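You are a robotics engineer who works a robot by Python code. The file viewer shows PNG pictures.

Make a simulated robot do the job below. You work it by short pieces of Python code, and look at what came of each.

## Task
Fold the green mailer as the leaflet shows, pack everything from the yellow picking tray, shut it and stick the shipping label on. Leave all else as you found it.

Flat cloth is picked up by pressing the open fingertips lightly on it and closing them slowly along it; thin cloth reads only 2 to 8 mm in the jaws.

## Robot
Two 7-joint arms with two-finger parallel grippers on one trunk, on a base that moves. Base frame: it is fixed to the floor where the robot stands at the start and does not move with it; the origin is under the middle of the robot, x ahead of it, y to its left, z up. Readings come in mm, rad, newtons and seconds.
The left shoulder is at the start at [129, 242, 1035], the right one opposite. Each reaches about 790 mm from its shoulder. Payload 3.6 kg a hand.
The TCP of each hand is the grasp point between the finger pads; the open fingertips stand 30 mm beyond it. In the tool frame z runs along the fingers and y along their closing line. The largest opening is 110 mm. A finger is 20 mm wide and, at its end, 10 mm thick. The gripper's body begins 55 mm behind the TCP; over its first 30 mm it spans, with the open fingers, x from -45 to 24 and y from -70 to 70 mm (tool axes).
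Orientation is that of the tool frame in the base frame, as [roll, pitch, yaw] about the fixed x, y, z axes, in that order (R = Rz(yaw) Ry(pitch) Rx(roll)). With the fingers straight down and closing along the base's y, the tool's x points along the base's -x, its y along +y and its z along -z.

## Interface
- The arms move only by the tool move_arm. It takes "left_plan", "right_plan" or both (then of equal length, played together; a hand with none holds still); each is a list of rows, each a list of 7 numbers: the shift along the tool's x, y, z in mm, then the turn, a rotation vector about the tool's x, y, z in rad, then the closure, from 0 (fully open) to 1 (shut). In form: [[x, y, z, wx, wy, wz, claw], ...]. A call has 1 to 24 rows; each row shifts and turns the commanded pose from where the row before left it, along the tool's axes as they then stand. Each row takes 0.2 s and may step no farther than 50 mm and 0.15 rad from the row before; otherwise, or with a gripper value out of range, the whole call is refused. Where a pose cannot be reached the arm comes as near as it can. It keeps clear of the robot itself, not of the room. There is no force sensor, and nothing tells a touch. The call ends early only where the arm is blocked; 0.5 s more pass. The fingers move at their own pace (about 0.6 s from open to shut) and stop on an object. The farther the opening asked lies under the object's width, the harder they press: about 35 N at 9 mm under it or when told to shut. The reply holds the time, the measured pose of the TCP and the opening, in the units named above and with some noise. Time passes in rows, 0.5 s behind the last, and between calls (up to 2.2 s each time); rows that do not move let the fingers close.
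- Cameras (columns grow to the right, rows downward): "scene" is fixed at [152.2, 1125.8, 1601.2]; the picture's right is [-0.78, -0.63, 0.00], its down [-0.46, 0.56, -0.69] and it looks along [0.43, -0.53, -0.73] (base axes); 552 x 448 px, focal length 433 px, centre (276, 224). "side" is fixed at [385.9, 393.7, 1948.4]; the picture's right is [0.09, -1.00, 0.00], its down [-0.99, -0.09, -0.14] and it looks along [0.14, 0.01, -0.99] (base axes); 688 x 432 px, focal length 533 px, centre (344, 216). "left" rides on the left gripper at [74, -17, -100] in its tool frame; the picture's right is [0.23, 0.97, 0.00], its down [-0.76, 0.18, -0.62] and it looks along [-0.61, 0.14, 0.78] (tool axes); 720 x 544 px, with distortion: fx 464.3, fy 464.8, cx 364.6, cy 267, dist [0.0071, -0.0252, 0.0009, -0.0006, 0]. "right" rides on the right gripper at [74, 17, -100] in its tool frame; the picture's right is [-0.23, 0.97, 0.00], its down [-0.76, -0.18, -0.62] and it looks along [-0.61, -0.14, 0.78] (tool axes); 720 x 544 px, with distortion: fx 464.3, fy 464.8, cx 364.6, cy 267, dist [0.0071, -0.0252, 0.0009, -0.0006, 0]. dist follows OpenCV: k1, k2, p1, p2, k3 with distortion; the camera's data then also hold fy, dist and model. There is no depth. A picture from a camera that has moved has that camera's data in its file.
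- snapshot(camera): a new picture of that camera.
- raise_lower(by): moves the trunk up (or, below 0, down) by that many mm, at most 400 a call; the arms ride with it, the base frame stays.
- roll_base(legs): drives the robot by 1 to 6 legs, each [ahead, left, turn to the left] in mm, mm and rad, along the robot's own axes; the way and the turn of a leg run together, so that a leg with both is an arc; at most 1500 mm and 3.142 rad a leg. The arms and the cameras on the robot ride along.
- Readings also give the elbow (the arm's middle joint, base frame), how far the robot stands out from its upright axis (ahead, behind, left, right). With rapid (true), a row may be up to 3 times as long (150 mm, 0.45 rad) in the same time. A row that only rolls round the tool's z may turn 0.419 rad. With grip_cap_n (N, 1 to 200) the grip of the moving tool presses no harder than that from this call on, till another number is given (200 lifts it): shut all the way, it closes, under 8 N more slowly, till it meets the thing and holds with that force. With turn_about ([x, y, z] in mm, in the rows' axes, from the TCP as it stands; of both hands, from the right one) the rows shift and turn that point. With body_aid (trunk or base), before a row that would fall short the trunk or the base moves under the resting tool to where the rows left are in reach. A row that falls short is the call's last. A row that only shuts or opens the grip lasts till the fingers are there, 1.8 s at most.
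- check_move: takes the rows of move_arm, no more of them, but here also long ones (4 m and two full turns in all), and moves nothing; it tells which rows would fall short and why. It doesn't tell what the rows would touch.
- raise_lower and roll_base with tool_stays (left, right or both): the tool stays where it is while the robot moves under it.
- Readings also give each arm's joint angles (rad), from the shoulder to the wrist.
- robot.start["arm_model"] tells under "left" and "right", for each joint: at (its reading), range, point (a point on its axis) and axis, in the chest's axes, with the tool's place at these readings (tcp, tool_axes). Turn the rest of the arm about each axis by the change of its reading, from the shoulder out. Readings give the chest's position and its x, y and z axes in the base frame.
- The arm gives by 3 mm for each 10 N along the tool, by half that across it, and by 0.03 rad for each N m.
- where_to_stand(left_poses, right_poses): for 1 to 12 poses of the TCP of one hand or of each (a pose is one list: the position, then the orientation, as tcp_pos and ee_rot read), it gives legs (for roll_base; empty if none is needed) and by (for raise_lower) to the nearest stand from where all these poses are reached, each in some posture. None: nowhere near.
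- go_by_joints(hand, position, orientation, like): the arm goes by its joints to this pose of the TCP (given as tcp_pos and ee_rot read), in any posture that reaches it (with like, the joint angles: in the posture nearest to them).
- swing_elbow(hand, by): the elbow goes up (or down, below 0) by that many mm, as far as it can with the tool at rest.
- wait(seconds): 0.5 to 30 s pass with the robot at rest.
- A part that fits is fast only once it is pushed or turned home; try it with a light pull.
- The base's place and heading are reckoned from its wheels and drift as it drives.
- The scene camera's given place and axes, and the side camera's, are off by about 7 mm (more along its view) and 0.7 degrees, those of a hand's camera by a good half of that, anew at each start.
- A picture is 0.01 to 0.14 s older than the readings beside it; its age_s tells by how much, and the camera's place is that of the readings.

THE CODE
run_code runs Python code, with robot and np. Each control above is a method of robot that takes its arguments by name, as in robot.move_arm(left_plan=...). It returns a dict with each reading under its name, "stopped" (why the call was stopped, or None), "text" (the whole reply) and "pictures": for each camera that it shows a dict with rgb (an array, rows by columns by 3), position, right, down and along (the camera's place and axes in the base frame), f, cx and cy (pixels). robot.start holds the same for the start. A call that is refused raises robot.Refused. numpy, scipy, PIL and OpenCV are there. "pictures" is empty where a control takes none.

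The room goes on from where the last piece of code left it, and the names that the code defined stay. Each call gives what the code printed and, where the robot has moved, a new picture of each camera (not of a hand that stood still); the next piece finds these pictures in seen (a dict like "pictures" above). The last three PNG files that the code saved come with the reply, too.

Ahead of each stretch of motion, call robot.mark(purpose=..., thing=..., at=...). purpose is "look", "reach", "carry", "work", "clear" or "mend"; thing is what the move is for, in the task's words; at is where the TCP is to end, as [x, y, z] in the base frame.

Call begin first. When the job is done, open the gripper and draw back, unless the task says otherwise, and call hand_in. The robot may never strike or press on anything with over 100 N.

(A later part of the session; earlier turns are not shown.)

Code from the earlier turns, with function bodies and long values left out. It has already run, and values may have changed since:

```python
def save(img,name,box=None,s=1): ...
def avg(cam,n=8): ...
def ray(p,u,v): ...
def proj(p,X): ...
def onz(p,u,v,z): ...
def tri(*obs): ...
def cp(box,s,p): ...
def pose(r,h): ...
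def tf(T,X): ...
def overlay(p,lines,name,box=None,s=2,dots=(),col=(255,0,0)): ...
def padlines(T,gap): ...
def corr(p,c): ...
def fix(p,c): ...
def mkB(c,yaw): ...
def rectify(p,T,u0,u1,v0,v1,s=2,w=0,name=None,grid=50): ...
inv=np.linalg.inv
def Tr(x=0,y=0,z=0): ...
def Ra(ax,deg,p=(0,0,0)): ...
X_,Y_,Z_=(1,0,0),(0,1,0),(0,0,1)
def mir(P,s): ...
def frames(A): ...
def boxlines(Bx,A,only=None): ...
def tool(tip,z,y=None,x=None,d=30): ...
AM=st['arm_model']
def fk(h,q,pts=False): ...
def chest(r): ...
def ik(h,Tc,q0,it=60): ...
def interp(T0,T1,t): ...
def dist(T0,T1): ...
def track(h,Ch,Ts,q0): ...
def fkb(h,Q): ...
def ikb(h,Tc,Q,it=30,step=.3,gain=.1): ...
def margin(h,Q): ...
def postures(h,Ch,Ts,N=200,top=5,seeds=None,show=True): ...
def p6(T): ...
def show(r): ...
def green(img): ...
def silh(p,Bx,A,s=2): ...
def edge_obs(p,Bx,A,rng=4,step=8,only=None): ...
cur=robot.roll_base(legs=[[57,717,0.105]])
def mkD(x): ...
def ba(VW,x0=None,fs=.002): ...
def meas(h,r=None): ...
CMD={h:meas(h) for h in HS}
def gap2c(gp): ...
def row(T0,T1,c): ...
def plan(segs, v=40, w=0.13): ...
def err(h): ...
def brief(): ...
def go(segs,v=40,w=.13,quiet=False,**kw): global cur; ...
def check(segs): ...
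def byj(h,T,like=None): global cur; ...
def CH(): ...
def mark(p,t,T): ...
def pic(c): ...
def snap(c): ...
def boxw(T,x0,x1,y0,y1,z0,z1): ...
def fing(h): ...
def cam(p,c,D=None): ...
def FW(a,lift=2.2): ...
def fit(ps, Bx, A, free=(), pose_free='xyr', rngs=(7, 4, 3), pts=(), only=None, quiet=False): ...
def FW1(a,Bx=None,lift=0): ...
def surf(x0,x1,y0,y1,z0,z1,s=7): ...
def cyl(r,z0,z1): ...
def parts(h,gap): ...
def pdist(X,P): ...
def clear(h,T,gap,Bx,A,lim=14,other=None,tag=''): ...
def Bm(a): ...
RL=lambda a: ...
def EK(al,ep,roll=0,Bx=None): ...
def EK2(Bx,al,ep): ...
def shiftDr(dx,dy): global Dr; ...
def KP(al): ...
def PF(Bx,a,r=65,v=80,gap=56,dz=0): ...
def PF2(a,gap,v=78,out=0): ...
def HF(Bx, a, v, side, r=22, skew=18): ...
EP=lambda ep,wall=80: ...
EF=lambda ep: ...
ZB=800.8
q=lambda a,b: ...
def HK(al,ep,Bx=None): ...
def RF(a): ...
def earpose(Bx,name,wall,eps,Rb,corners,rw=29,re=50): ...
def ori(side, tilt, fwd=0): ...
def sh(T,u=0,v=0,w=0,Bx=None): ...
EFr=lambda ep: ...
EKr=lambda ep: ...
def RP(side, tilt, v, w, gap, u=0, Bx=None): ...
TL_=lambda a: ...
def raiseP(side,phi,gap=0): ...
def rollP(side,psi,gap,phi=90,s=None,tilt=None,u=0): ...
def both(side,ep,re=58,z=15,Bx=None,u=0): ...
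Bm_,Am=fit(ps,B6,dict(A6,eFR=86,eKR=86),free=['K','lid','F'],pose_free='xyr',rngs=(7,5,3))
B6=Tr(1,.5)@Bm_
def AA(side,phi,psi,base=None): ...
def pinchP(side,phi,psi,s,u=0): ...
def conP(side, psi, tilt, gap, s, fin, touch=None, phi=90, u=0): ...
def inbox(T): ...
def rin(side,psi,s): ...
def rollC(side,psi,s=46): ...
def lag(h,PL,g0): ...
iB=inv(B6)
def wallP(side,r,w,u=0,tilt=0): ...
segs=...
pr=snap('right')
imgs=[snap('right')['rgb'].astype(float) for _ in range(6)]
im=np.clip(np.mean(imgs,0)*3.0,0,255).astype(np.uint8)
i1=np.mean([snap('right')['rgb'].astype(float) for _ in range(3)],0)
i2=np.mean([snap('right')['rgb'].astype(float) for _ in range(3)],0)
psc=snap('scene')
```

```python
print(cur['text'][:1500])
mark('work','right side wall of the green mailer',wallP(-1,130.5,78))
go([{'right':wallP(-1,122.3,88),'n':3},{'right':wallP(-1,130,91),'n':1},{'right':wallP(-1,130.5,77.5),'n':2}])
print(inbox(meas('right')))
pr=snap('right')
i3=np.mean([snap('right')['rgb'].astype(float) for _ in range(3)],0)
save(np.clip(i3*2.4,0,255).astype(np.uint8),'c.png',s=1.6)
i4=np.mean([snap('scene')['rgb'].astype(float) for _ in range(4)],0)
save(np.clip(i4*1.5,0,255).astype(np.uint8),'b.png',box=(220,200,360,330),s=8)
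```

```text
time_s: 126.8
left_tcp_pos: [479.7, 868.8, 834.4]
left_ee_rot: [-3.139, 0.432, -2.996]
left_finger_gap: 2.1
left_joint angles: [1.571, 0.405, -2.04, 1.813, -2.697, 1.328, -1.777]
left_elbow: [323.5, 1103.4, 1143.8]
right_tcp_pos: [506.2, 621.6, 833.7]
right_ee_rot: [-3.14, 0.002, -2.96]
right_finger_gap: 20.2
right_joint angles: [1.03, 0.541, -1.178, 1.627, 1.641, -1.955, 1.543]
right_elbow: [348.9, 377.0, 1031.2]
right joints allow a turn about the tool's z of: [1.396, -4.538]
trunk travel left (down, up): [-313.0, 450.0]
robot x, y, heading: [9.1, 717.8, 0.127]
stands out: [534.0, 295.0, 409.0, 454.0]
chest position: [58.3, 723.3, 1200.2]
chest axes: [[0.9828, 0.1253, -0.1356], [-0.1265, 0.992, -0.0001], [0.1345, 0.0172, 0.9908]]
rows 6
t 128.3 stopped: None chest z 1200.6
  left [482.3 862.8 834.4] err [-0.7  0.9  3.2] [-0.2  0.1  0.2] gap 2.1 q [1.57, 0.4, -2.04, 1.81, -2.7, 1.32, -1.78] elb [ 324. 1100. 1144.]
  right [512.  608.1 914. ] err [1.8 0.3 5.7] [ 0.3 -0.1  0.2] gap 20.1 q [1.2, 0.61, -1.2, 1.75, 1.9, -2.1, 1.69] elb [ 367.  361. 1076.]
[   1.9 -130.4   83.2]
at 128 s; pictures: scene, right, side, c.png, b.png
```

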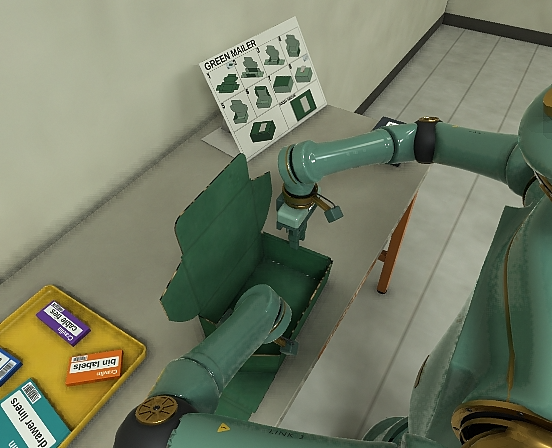

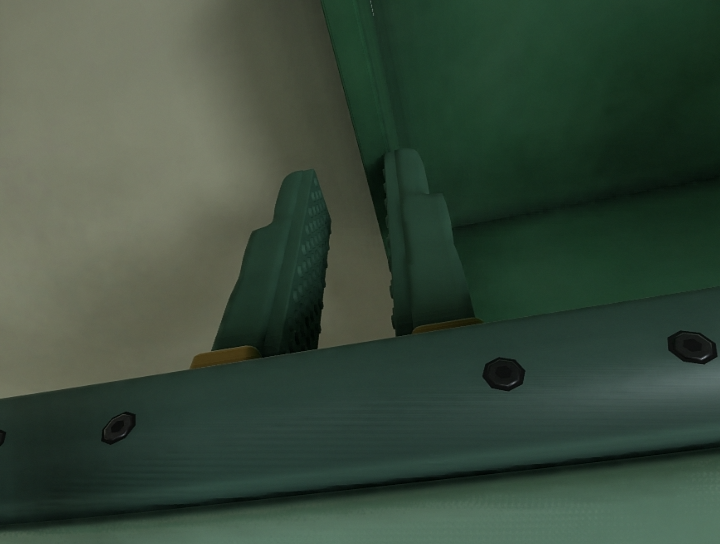

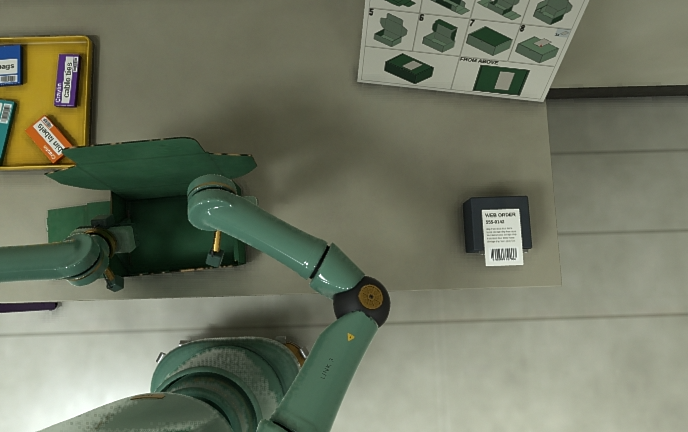

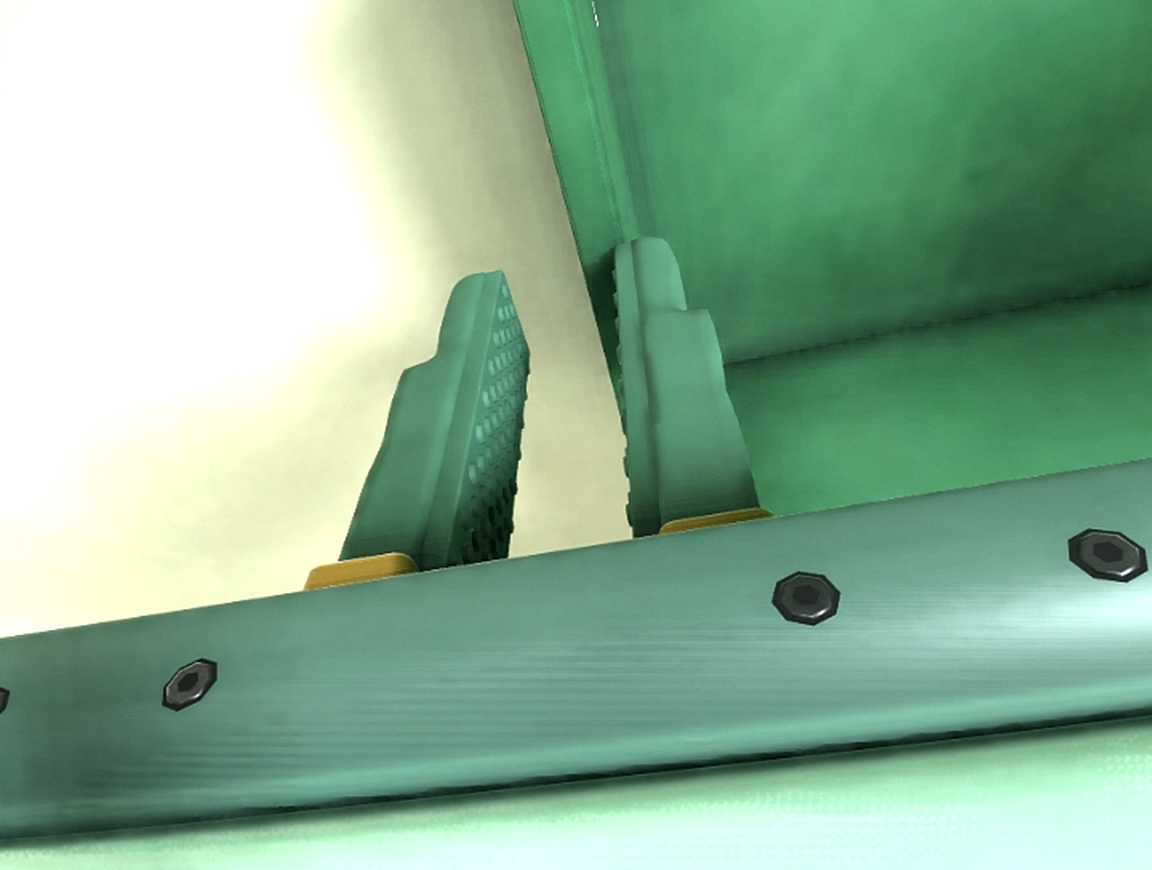

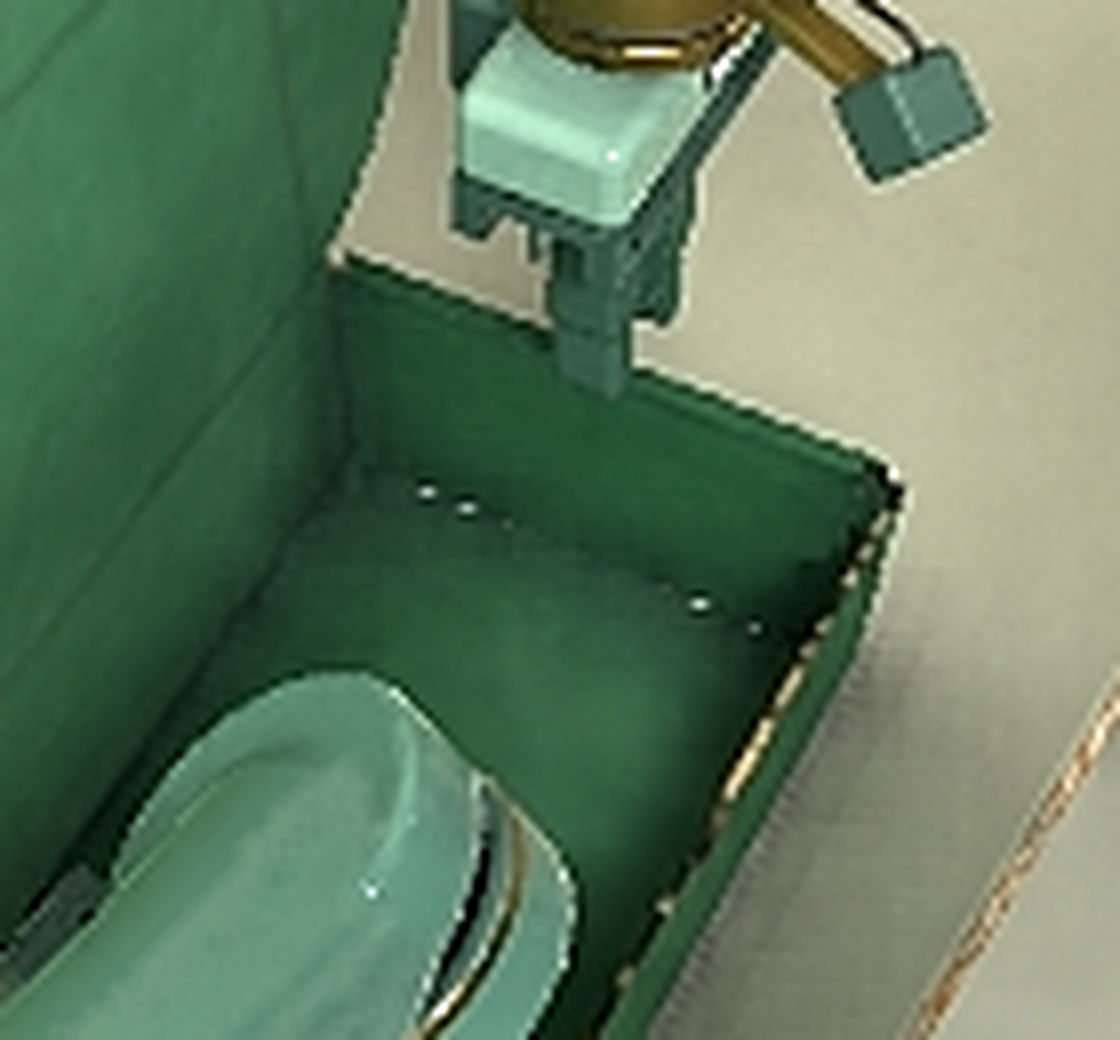

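```python
Rhold=wallP(-1,122.5,18)
mark('reach','green mailer',Rhold)
go([{'right':wallP(-1,129,90),'n':1},{'right':wallP(-1,122.5,90),'n':1},{'right':Rhold,'n':3},{'rg':0,'n':1}])
Ab=dict(Am); Ab.update(oR=90,tR=90,iR=90,eFR=90,eKR=90)
ps={c:snap(c) for c in ['scene','side']}
res=fit(list(ps.values()),B6,Ab,free=('K','F','lid'),only=['base','F','K','lid','tuck','oL','iL','dL','dR'])
print(res)
```

```text
rows 6
t 130.1 stopped: None chest z 1199.6
  left [481.8 861.6 834.5] err [-1.2 -0.3  3.3] [-0.2  0.1  0.1] gap 2.1 q [1.57, 0.4, -2.04, 1.81, -2.7, 1.33, -1.78] elb [ 324. 1100. 1144.]
  right [510.5 613.3 846.1] err [ 1.7 -2.4 -2.7] [0.1 0.1 0.2] gap 8.9 q [1.06, 0.55, -1.18, 1.65, 1.68, -1.98, 1.56] elb [ 352.  377. 1035.]
n [117, 167] rms 0.79 pos [487.8 735.1 800.8] rpy [ 0.   0.  10.7] {'K': (87.6, 0.6), 'F': (86.5, 0.4), 'lid': (-2.5, 0.8)}
(array([[  1. ,  -0.2,   0. , 487.8],
       [  0.2,   1. ,   0. , 735.1],
       [  0. ,   0. ,   1. , 800.8],
       [  0. ,   0. ,   0. ,   1. ]]), {'K': np.float64(87.55481659635784), 'F': np.float64(86.51921029267493), 'eKL': 90, 'eFL': 66, 'lid': np.float64(-2.4838844168748766), 'eFR': 90, 'eKR': 90, 'oR': 90, 'tR': 90, 'iR': 90})
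at 130 s; pictures: scene, right, side
```

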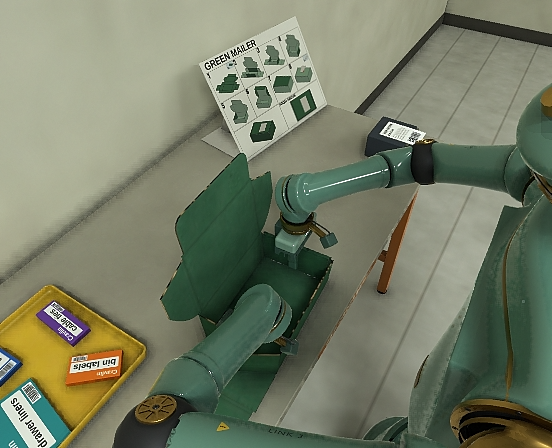

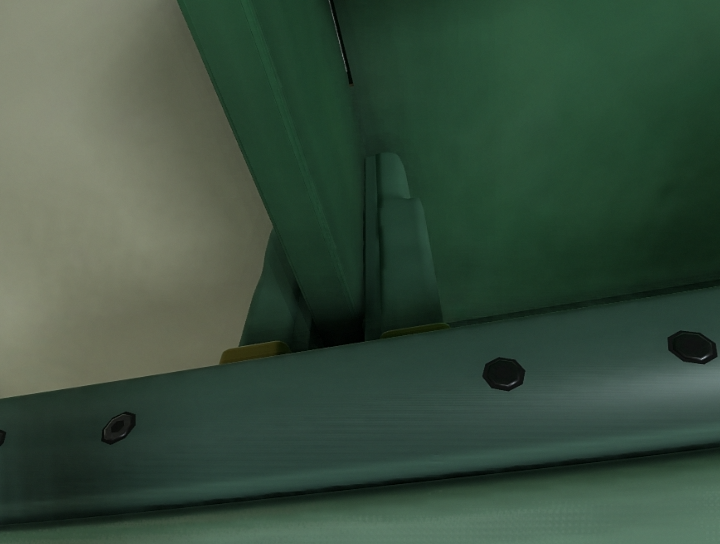

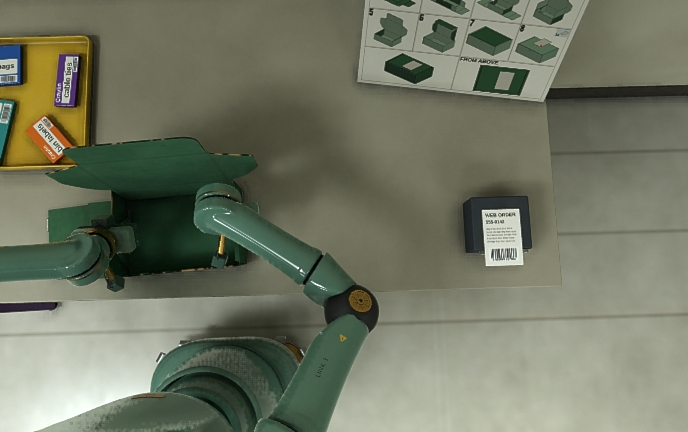

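```python
B6=res[0]; Ab=dict(res[1])
Rhold=Tr(1,-1.5,-3)@Rhold
Rh=(Rhold,9)
L0=CMD['left']; print(inbox(L0), np.round((inv(B6)@L0)[:3,:3],2))
S0=sh(both(1,70)[0],v=24); print(inbox(S0),both(1,70)[1])
def place(Rm,tip):   # world rotation, tip in box frame
    T=np.eye(4); T[:3,:3]=Rm[:3,:3]; T[:3,3]=tf(B6,tip)-30*Rm[:3,2]; return T
L1=place(L0,inbox(L0)+np.array([-14,2,45]))
L2=place(interp(L0,S0,.12),[0,128,92])
L3=place(interp(L0,S0,.5),[0,180,100])
L4=place(interp(L0,S0,.85),[0,186,55])
Ac=dict(Ab,eKL=90,eFL=66); Ad=dict(Ab,eKL=64,eFL=64)
for n,T,A in (('L1',L1,Ac),('L2',L2,Ac),('L2',L2,Ad),('L23',interp(L2,L3,.5),Ad),('L3',L3,Ad),('L34',interp(L3,L4,.5),Ad),('L4',L4,Ad),('S0',S0,Ad)):
    clear('left',T,18 if n<'L3' else 26,B6,A,22,Rh,n)
for ep in (90,120,150,168):
    T,g=both(1,ep); clear('left',T,g,B6,dict(Ab,eKL=ep,eFL=ep),16,Rh,'ep %d %s g %.0f'%(ep,inbox(T),g))
r=check([{'left':T} for T in (L1,L2,L3,L4,S0,both(1,120)[0],both(1,168)[0])])
```

```text
[ 31.5 124.9   3.2] [[-0.9  0.   0.4]
 [ 0.   1.  -0. ]
 [-0.4  0.  -0.9]]
[  0.  177.1  15. ] 26.072201601855333
L1 f+/eFL 13, f+/eKL 13, f-/eKL 4, hands 126
L2 hands 130
L2 hands 130
L23 hands 159
L3 hands 193
L34 f-/eFL 13, hands 202
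L4 f-/eFL 16, hands 202
S0 f+/table 16, f+/eKL 12, f+/oL 15, f-/table 16, f-/eFL 12, f-/oL 15, hands 184
ep 90 [  0.  133.4  15. ] g 22 f+/base 15, f+/eKL 1, f+/oL 15, f-/base 15, f-/eFL 1, f-/oL 15, hands 141
ep 120 [  0.  104.2  15. ] g 34 f+/base 15, f+/eKL 1, f-/base 15, f-/eFL 1, hands 112
ep 150 [ 0.  82.4 15. ] g 76 f+/base 15, f+/eKL 1, f-/base 15, f-/eFL 1, hands 90
ep 168 [ 0.  75.5 15. ] g 109 f+/base 15, f+/K 13, f+/lid 14, f+/eKL 1, f-/base 15, f-/F 13, f-/eFL 1, hands 83
left hand would fall short: row 4, 5, 6, 7 (row 4: joint 3, 7 at its end (1 is at the shoulder); short by 19.0 mm and 0.227 rad; another posture of the arm reaches the last pose; with body_aid the robot looks for a place from which the rows are in reach)
at 130 s; pictures: scene, side
```

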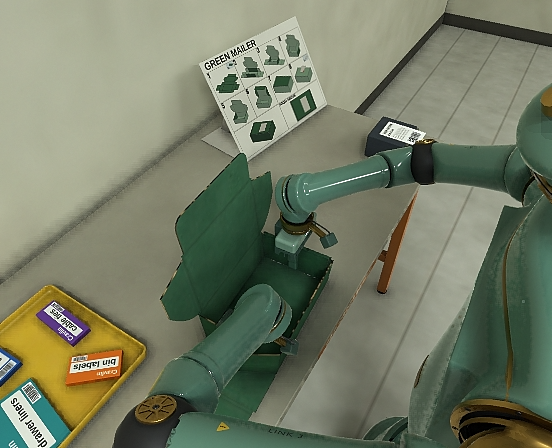

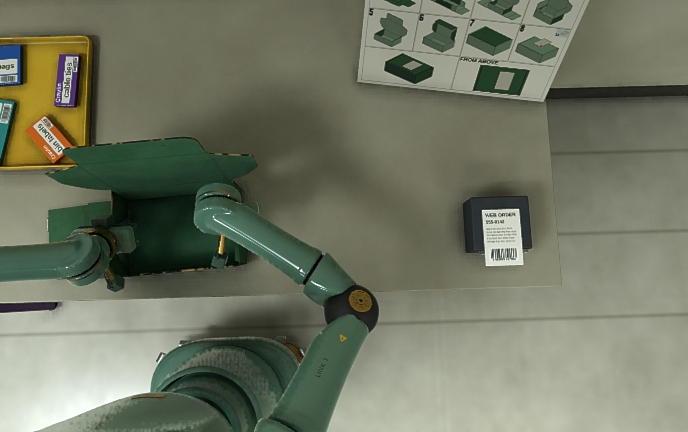

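```python
for j in robot.start['arm_model']['left'].get('joints',[]) if isinstance(robot.start['arm_model']['left'],dict) else []: print(j['range'])
ql=np.array(cur['left_joint angles']) if 'left_joint angles' in cur else None
print(ql)
flip=lambda T: T@Ra(Z_,180)
roll=[pinchP(1,5,25,45),pinchP(1,45,22,45),pinchP(1,90,20,45),conP(1,80,18,50,43,-1),wallP(1,122,8)]
bo=[S0,both(1,120)[0],both(1,168)[0],both(1,90)[0]]
print('cam out'); postures('left',CH(),[L0,L2,L3]+bo+roll,seeds=[ql],top=4)
print('cam in'); postures('left',CH(),[L0,L2,interp(L2,flip(S0),.5)]+[flip(T) for T in bo]+[interp(flip(S0),roll[0],.5)]+roll,seeds=[ql],top=4)
print('roll only'); postures('left',CH(),[L0]+roll,seeds=[ql],top=4)
for ep in (90,150,168):
    T,g=both(1,ep); clear('left',flip(T),g,B6,dict(Ab,eKL=ep,eFL=ep),16,Rh,'ep %d %s g %.0f'%(ep,inbox(T),g))
```

```text
[ 1.6  0.4 -2.   1.8 -2.7  1.3 -1.8]
cam out
 mg 0.02 err 0.400 jump 0.45 [1.68, 0.33, -2.19, 1.81, -2.62, 1.2, -1.63] -> [1.52, 0.39, -1.87, 1.6, -2.18, 1.44, -2.22] elb [ 339. 1077. 1171.] [ 328. 1087. 1134.]
cam in
 mg 0.02 err 0.293 jump 0.66 [1.68, 0.33, -2.19, 1.81, -2.62, 1.2, -1.63] -> [1.52, 0.39, -1.86, 1.6, -2.18, 1.45, -2.23] elb [ 339. 1077. 1171.] [ 328. 1088. 1133.]
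roll only
 mg 0.02 err 0.252 jump 0.52 [1.68, 0.33, -2.19, 1.81, -2.62, 1.2, -1.63] -> [1.52, 0.39, -1.86, 1.6, -2.18, 1.45, -2.22] elb [ 339. 1077. 1171.] [ 328. 1088. 1133.]
ep 90 [  0.  133.4  15. ] g 22 f+/base 15, f+/eFL 1, f+/oL 15, f-/base 15, f-/eKL 1, f-/oL 15, hands 90
ep 150 [ 0.  82.4 15. ] g 76 f+/base 15, f+/eFL 1, f-/base 15, f-/eKL 1, hands 39
ep 168 [ 0.  75.5 15. ] g 109 f+/base 15, f+/F 13, f+/eFL 1, f-/base 15, f-/K 13, f-/lid 14, f-/eKL 1, hands 32
at 130 s; pictures: none, as the robot has not moved
```

```python
print(np.round(AM['left']['range'],2).tolist())
Sup=sh(S0,w=95)
print('cam out'); o1=postures('left',CH(),[Sup]+bo+[sh(S0,w=60)]+roll,N=400,top=5)
print('cam in'); o2=postures('left',CH(),[flip(Sup)]+[flip(T) for T in bo]+[flip(sh(S0,w=60))]+roll,N=400,top=5)
print('present, ears only, cam in'); o3=postures('left',CH(),[L0,L2,interp(L2,flip(S0),.5)]+[flip(T) for T in bo],seeds=[ql])
print('present, per pose'); 
for i,T in enumerate(roll): postures('left',CH(),[L0,L2,T],seeds=[ql])
```

```text
[[-1.15, 2.97], [-0.4, 2.57], [-2.57, 2.57], [0.03, 2.51], [-2.86, 2.86], [-2.86, 2.86], [-3.0, 3.0]]
cam out
 mg 0.40 err 0.000 jump 0.18 [1.1, 0.51, -1.0, 1.83, 2.05, -2.46, 0.52] -> [1.25, 0.41, -1.49, 1.6, 1.7, -1.78, 1.8] elb [ 274. 1119. 1048.] [ 302. 1091. 1068.]
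 mg 0.24 err 0.000 jump 0.21 [1.69, 0.61, -1.76, 1.83, 2.0, -1.65, 0.21] -> [1.35, 0.41, -1.63, 1.6, 1.73, -1.65, 1.78] elb [ 300. 1147. 1187.] [ 313. 1093. 1092.]
 mg 0.02 err 0.110 jump 0.18 [0.96, 0.41, -0.8, 1.83, 2.8, 2.84, 1.33] -> [0.61, 0.0, -0.52, 1.6, 2.26, 2.69, 2.64] elb [ 264. 1092. 1012.] [216. 967. 932.]
 mg 0.02 err 0.557 jump 0.53 [2.01, 0.49, -2.18, 1.83, -1.75, 1.25, 2.49] -> [1.76, 0.08, -2.55, 1.04, -0.77, 1.19, 2.98] elb [ 310. 1120. 1266.] [ 359. 1009. 1191.]
cam in
 mg 0.02 err 0.014 jump 0.34 [2.22, 0.31, -2.49, 1.83, 2.25, -0.92, 2.98] -> [1.39, 0.41, -1.68, 1.6, 1.75, -1.61, 1.78] elb [ 313. 1071. 1324.] [ 316. 1093. 1101.]
 mg 0.02 err 0.274 jump 0.66 [1.84, 0.57, -1.95, 1.83, -1.97, 1.48, -0.71] -> [1.52, 0.39, -1.86, 1.6, -2.18, 1.45, -2.23] elb [ 305. 1139. 1223.] [ 328. 1088. 1133.]
 mg 0.02 err 0.674 jump 0.17 [0.96, 0.41, -0.8, 1.83, 2.8, 2.84, -1.81] -> [0.79, 0.24, -0.89, 1.65, 2.84, 2.37, -2.98] elb [ 264. 1092. 1012.] [ 243. 1035.  963.]
 mg 0.02 err 0.841 jump 0.40 [0.99, 0.43, -0.84, 1.83, 2.16, -2.74, -2.46] -> [1.15, 0.25, -1.45, 1.89, 2.16, -2.84, -2.98] elb [ 266. 1098. 1019.] [ 306. 1042. 1038.]
 mg 0.02 err 0.841 jump 0.63 [1.45, 0.61, -1.46, 1.83, 1.99, -1.93, -2.83] -> [1.15, 0.25, -1.45, 1.89, 2.16, -2.84, -2.98] elb [ 291. 1148. 1132.] [ 306. 1042. 1038.]
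present, ears only, cam in
 mg 0.25 err 0.000 jump 0.09 [1.68, 0.33, -2.19, 1.81, -2.62, 1.2, -1.63] -> [1.54, 0.42, -1.87, 1.64, -2.17, 1.45, -0.66] elb [ 339. 1077. 1171.] [ 324. 1098. 1140.]
present, per pose
 mg 0.02 err 0.228 jump 0.52 [1.68, 0.33, -2.19, 1.81, -2.62, 1.2, -1.63] -> [0.55, 1.03, -0.77, 1.72, -1.58, 1.02, -2.98] elb [ 339. 1077. 1171.] [ 117. 1234. 1063.]
 mg 0.25 err 0.000 jump 0.17 [1.68, 0.33, -2.19, 1.81, -2.62, 1.2, -1.63] -> [1.77, 0.89, -1.94, 1.89, -1.68, 1.07, -2.48] elb [ 339. 1077. 1171.] [ 237. 1210. 1200.]
 mg 0.25 err 0.000 jump 0.16 [1.68, 0.33, -2.19, 1.81, -2.62, 1.2, -1.63] -> [1.95, 0.07, -2.09, 1.51, -1.87, 1.74, -2.3] elb [ 339. 1077. 1171.] [ 354.  996. 1260.]
 mg 0.25 err 0.000 jump 0.13 [1.68, 0.33, -2.19, 1.81, -2.62, 1.2, -1.63] -> [1.72, 0.42, -1.85, 1.72, -1.84, 1.16, -2.13] elb [ 339. 1077. 1171.] [ 330. 1098. 1194.]
 mg 0.25 err 0.000 jump 0.13 [1.68, 0.33, -2.19, 1.81, -2.62, 1.2, -1.63] -> [1.65, 0.34, -2.05, 1.6, -2.0, 1.27, -2.14] elb [ 339. 1077. 1171.] [ 339. 1076. 1167.]
at 130 s; pictures: none, as the robot has not moved
```

```python
print({n:(np.round(X.min(0)).tolist(),np.round(X.max(0)).tolist()) for n,X in parts('left',20).items()})
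U=-22
rollB=[flip(pinchP(1,2,28,45,U)),flip(pinchP(1,20,25,45,U)),flip(pinchP(1,45,22,45,U)),flip(pinchP(1,70,21,45,U)),flip(pinchP(1,90,20,45,U)),flip(conP(1,50,-2,50,43,-1,u=U)),flip(conP(1,80,18,50,43,-1,u=U)),flip(conP(1,93,0,75,46,1,u=U)),flip(wallP(1,112,8,U)),flip(wallP(1,122,8,U))]
st=[(2,28),(20,25),(45,22),(70,21),(90,20),(90,50),(90,80),(90,93),(90,165),(90,180)]
for T,(ph,psi),g in zip(rollB,st,(28,3,3,3,3,50,50,75,32,9)): clear('left',T,g,B6,AA(1,ph,psi,dict(Ab,eKL=88,eFL=88)),30,Rh,'%d/%d'%(ph,psi))
pre=rollB[0]@Tr(0,0,-55)
o=postures('left',CH(),[L0,L2,interp(L2,flip(S0),.5)]+[flip(T) for T in bo]+[flip(sh(S0,v=10,w=20)),sh(interp(flip(S0),pre,.5),v=30,w=40),pre]+rollB,seeds=[ql])
print(np.round(o[0],2))
```

```text
{'f+': ([-10.0, 10.0, -55.0], [10.0, 25.0, 30.0]), 'f-': ([-10.0, -25.0, -55.0], [10.0, -10.0, 30.0]), 'body': ([-45.0, -62.0, -108.0], [24.0, 62.0, -55.0]), 'cam': ([60.0, -36.0, -132.0], [104.0, 2.0, -88.0]), 'wrist': ([-58.0, -58.0, -250.0], [58.0, 58.0, -108.0])}
2/28 f+/iL 14, f-/table 8, f-/iL 14, body/table 17, hands 304
20/25 f+/iL 1, f-/iL 1, hands 292
45/22 f+/iL 1, f-/iL 1, hands 244
70/21 f+/iL 1, f-/iL 1, cam/dL 28, hands 153
90/20 f+/iL 1, f-/iL 1, cam/lid 16, cam/tuck 16, cam/dL 30, hands 49
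90/50 f+/iL 20, f-/iL 1, cam/lid 15, cam/tuck 16, cam/dL 24, hands 62
90/80 f+/iL 14, f-/iL 1, cam/lid 13, cam/tuck 16, cam/dL 13, hands 81
90/93 f+/iL 1, f-/eFL 25, f-/oL 25, f-/tL 25, f-/iL 29, cam/lid 12, cam/tuck 16, cam/dL 12, hands 110
90/165 f+/table 9, f+/base 8, f+/eFL 28, f+/oL 27, f+/tL 21, f+/iL 1, f-/table 9, f-/base 9, f-/eFL 3, f-/eKL 17, f-/oL 4, f-/tL 5, f-/iL 11, body/F 22, body/eFL 15, body/eKL 26, body/oL 11, body/tL 10, body/iL 10, cam/lid 6, cam/dL 6, hands 111
90/180 f+/table 9, f+/base 8, f+/eFL 6, f+/eKL 18, f+/oL 6, f+/tL 1, f+/iL 0, f-/table 9, f-/base 9, f-/eFL 2, f-/eKL 17, f-/oL 3, f-/tL 3, f-/iL 10, body/F 22, body/eFL 15, body/eKL 26, body/oL 11, body/tL 10, body/iL 11, cam/lid 8, cam/dL 6, hands 121
 mg 0.25 err 0.000 jump 0.20 [1.68, 0.33, -2.19, 1.81, -2.62, 1.2, -1.63] -> [1.55, 0.4, -1.92, 1.69, -2.18, 1.41, 1.02] elb [ 339. 1077. 1171.] [ 328. 1091. 1142.]
[[ 1.7  0.3 -2.2  1.8 -2.6  1.2 -1.6]
 [ 1.9  0.4 -2.1  2.1 -2.4  1.3 -1.9]
 [ 1.7  0.5 -2.   1.9 -2.3  1.4 -1.3]
 [ 1.5  0.6 -1.9  1.7 -2.2  1.4 -0.7]
 [ 1.5  0.3 -1.8  1.6 -2.2  1.5 -0.7]
 [ 1.5  0.3 -1.8  1.5 -2.2  1.5 -0.6]
 [ 1.5  0.4 -1.9  1.6 -2.2  1.4 -0.7]
 [ 1.6  0.6 -1.9  1.8 -2.1  1.4 -0.7]
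 [ 1.4  1.  -1.6  1.7 -1.6  1.4 -0.7]
 [ 1.   1.2 -1.4  1.5 -0.9  1.1 -0.6]
 [ 1.   1.1 -1.4  1.6 -0.9  1.  -0.5]
 [ 1.2  1.1 -1.6  1.8 -1.3  0.9  0.1]
 [ 1.6  1.  -1.7  2.  -1.9  1.2  0.7]
 [ 1.8  0.5 -1.8  1.9 -2.   1.6  0.9]
 [ 1.9  0.1 -2.   1.6 -2.   1.9  0.9]
 [ 1.8  0.2 -1.8  1.7 -2.   1.6  1. ]
 [ 1.6  0.5 -1.7  1.8 -2.   1.3  1. ]
 [ 1.7  0.4 -1.9  1.8 -2.1  1.5  1. ]
 [ 1.6  0.4 -1.9  1.7 -2.2  1.4  1. ]
 [ 1.6  0.4 -1.9  1.7 -2.2  1.4  1. ]]
at 130 s; pictures: none, as the robot has not moved
```

```python
S1=flip(S0)
L2=place(interp(L0,S1,.12),[0,128,92]); L3=place(interp(L0,S1,.55),[0,180,100]); L4=place(interp(L0,S1,.88),[0,187,55])
for n,T in (('L23',interp(L2,L3,.5)),('L3',L3),('L34',interp(L3,L4,.5)),('L4',L4),('S1',S1)): clear('left',T,26,B6,Ad,22,Rh,n)
mark('reach','left ears of the green mailer',S1)
go([{'lg':16,'right':Rhold,'n':1},{'left':L1,'n':2},{'left':L2,'n':2},{'left':L3,'lg':26},{'left':L4},{'left':S1,'n':2}],w=.145)
ps={c:snap(c) for c in ['scene','side','left']}
res=fit([ps['scene'],ps['side']],B6,dict(Ab,eKL=66,eFL=66),free=('K','F','lid'),only=['base','F','K','lid','tuck','oL','iL','dL','dR'])
overlay(ps['left'],boxlines(*res),'c.png',s=1.6)
overlay(ps['scene'],boxlines(*res),'b.png',box=(150,180,380,448),s=4)
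```

```text
L23 hands 145
L3 hands 142
L34 f-/eKL 15, hands 131
L4 f-/eKL 18, hands 136
S1 f+/table 16, f+/eFL 12, f+/oL 15, f-/table 16, f-/eKL 12, f-/oL 15, hands 134
rows 16
t 134.4 stopped: None chest z 1199.6
  left [453.6 910.6 844.6] err [-1.3  1.5 -1.2] [ 0.2  0.2 -0.3] gap 26.3 q [1.39, 0.58, -1.66, 1.7, -2.36, 1.61, -0.82] elb [ 289. 1144. 1109.]
  right [511.8 612.7 844.8] err [ 2.  -1.5 -1. ] [ 0.2 -0.2  0.3] gap 8.9 q [1.05, 0.56, -1.18, 1.65, 1.67, -1.97, 1.56] elb [ 351.  373. 1040.]
n [120, 170] rms 0.82 pos [489.  732.7 800.8] rpy [ 0.   0.  10.7] {'K': (88.0, 0.7), 'F': (86.8, 0.4), 'lid': (-3.1, 0.9)}
at 134 s; pictures: scene, left, side, c.png, b.png
```

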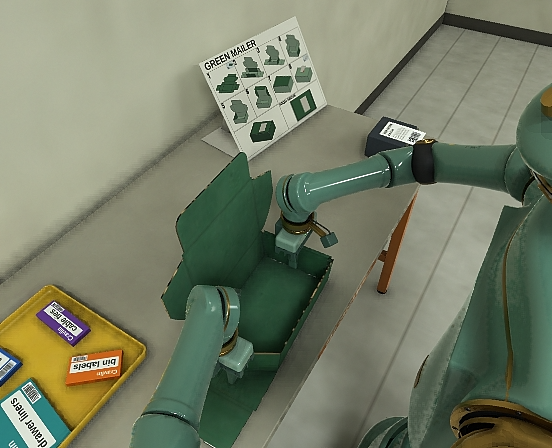

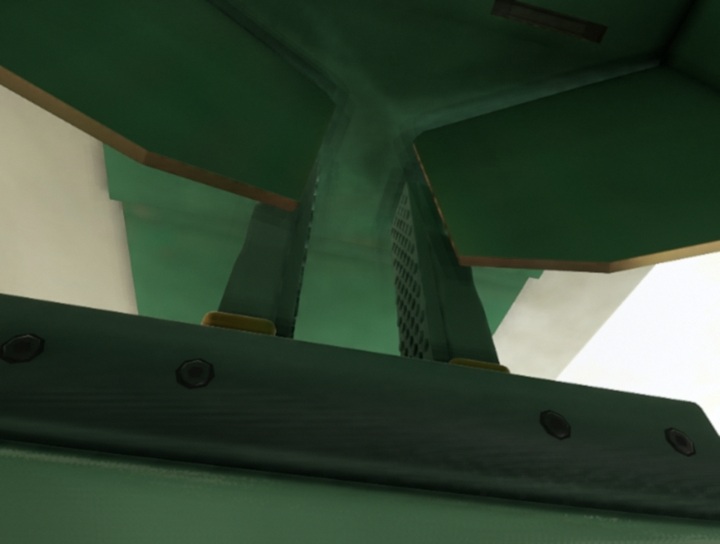

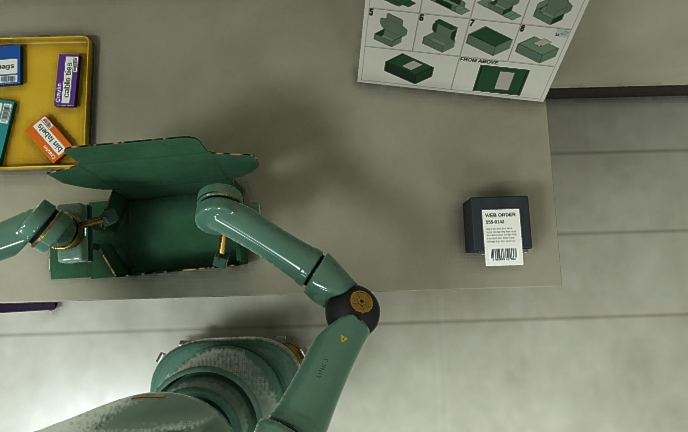

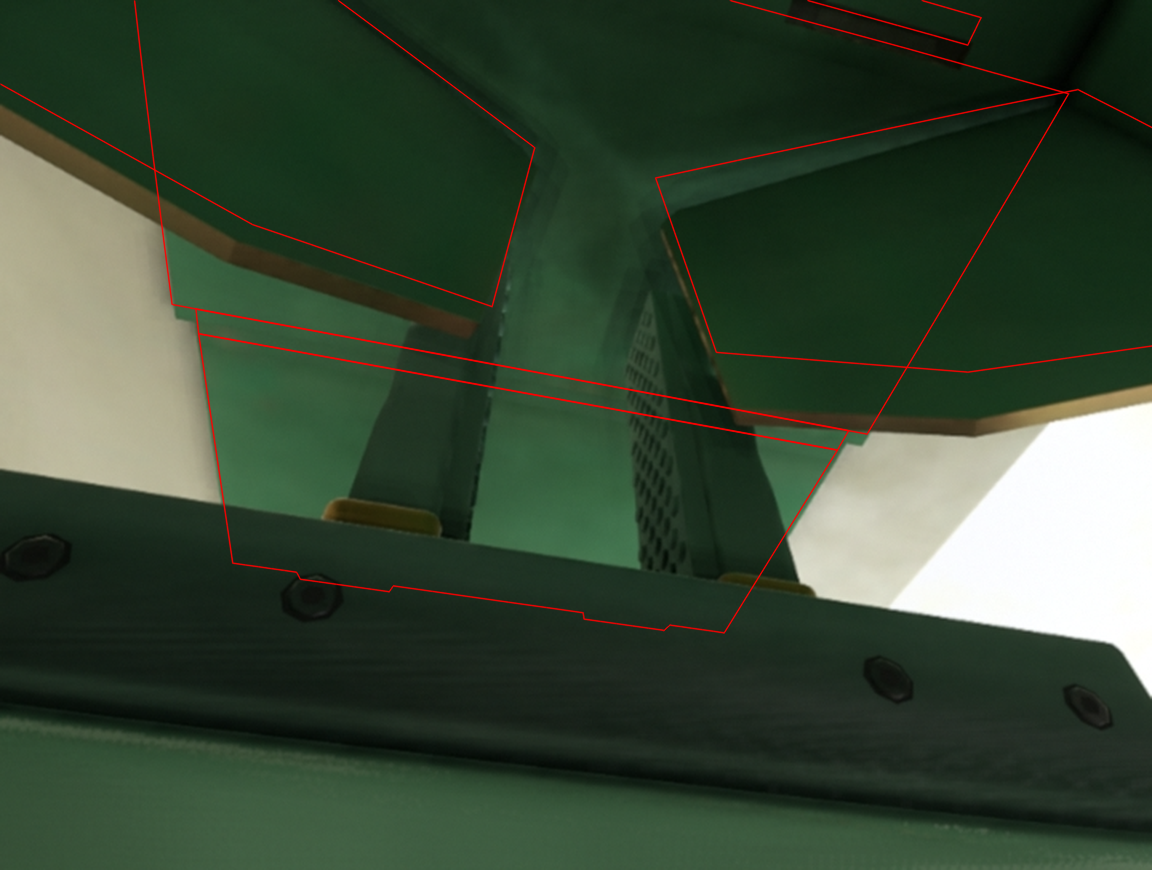

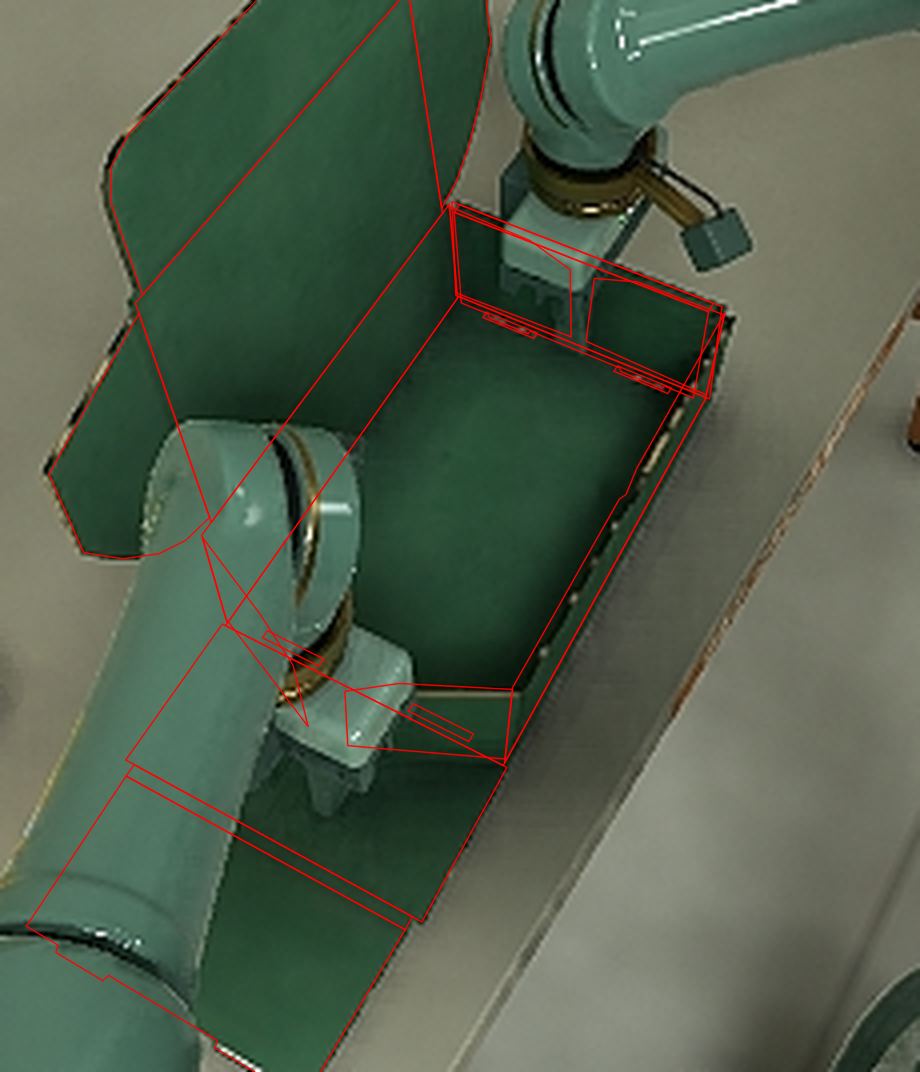

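```python
B6=Tr(-.3,.8)@res[0]; Ab=dict(res[1])
U=-26
def TR_(a): return B6@Ra(X_,a,(0,-126.5,-1.35))@inv(B6)
PLi=[(flip(both(1,e)[0]),both(1,e)[1]) for e in (72,84,96,108,120,131,141,150,158,164,168)]
PLo=[(flip(both(1,e)[0]),both(1,e)[1]) for e in (161,150,136,120,102,82)]
segsE=lag('left',PLi,26)+[{'left':T,'lg':g,'n':1} for T,g in PLo]
PP=flip(pinchP(1,12,14,45,U)); Lpre=PP@Tr(0,0,-52)
E0=PLo[-1][0]
M0=place(interp(E0,Lpre,.08),[-3,180,28]); M1=place(interp(E0,Lpre,.3),[-15,235,55]); M2=place(interp(E0,Lpre,.7),[-24,300,80])
Ae=dict(Ab,eKL=86,eFL=86)
for n,T in (('M0',M0),('M01',interp(M0,M1,.5)),('M1',M1),('M12',interp(M1,M2,.5)),('M2',M2)): clear('left',T,30,B6,Ae,25,Rh,n)
for f in (.33,.66,1): clear('left',interp(M2,Lpre,f),36,TR_(8*f)@B6,dict(Ae,oL=-2.5),25,Rh,'pre%.1f'%f)
clear('left',PP,36,TR_(8)@B6,dict(Ae,oL=-2.5),25,Rh,'in')
segsM=[{'left':M0,'lg':30,'n':2},{'left':M1},{'left':M2,'lg':36},{'left':Lpre,'right':TR_(8)@Rhold,'n':4}]
r=check([{'left':PLi[-1][0]},{'left':E0}]+[{k:v for k,v in s.items() if k!='n'} for s in segsM]+[{'left':PP}])
```

```text
M0 body/dL 20, hands 145
M01 cam/dL 19, hands 190
M1 cam/dL 10, hands 241
M12 hands 307
M2 hands 341
pre0.3 hands 340
pre0.7 f-/iL 24, hands 341
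pre1.0 f-/iL 16, hands 345
in f+/iL 9, f-/table 15, f-/iL 12, body/table 22, hands 300
every row is in reach
at 134 s; pictures: scene, side
```

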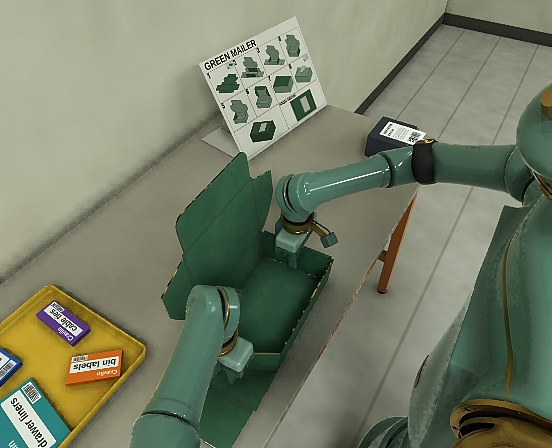

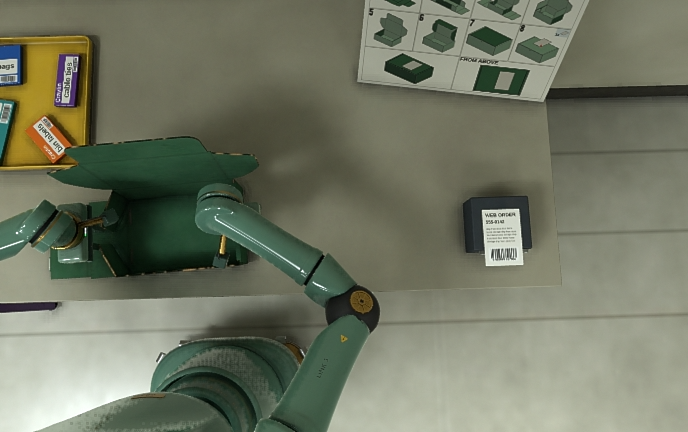

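```python
M0=place(interp(E0,Lpre,.05),[-6,185,28]); M1=place(interp(E0,Lpre,.27),[-24,250,55])
for n,T in (('M0',M0),('M01',interp(M0,M1,.5)),('M1',M1),('M12',interp(M1,M2,.25)),('M12',interp(M1,M2,.5))): clear('left',T,30,B6,Ae,25,Rh,n)
mark('work','left ears of the green mailer',PLi[-1][0])
ok=go(lag('left',PLi,26),w=.145)
p168={c:snap(c) for c in ['scene','left']}
if ok:
    mark('reach','left side wall of the green mailer',PP)
    go([{'left':T,'lg':g,'n':1} for T,g in PLo]+[{'left':M0,'lg':30,'n':2},{'left':M1},{'left':M2,'lg':36},{'left':Lpre,'right':TR_(8)@Rhold,'n':4}],w=.145)
ps={c:snap(c) for c in ['scene','side','left']}
Bt=TR_(8)@B6
overlay(ps['left'],boxlines(Bt,Ae),'c.png',s=1.6)
overlay(ps['scene'],boxlines(Bt,Ae),'b.png',box=(150,180,380,448),s=4)
save(p168['scene']['rgb'],'a.png',box=(150,180,380,448),s=3)
```

```text
M0 hands 146
M01 hands 195
M1 hands 249
M12 hands 285
M12 hands 315
rows 12
t 136.9 stopped: None chest z 1199.9
  left [475.8 808.4 845.3] err [ 1.   0.6 -0.5] [ 0. -0.  0.] gap 108.8 q [1.38, 0.27, -1.64, 1.5, -2.39, 1.67, -0.75] elb [ 333. 1059. 1095.]
  right [511.9 612.4 844.8] err [ 2.1 -1.8 -1. ] [ 0.1 -0.5  0.2] gap 8.9 q [1.05, 0.56, -1.18, 1.66, 1.67, -1.97, 1.56] elb [ 350.  373. 1037.]
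rows 21
t 141.7 stopped: None chest z 1199.9
  left [ 403.5 1048.   875.8] err [0.4 0.3 0.1] [ 0.2  0.  -0. ] gap 36.1 q [0.75, 1.16, -1.07, 1.52, -1.0, 1.24, -0.57] elb [ 108. 1250. 1084.]
  right [512.  607.1 844.9] err [ 1.  -0.7 -1.2] [ 0.1 -0.5  0.2] gap 8.9 q [0.99, 0.62, -1.09, 1.67, 1.68, -1.85, 1.42] elb [ 335.  354. 1033.]
at 142 s; pictures: scene, right, left, side, c.png, b.png, a.png
```

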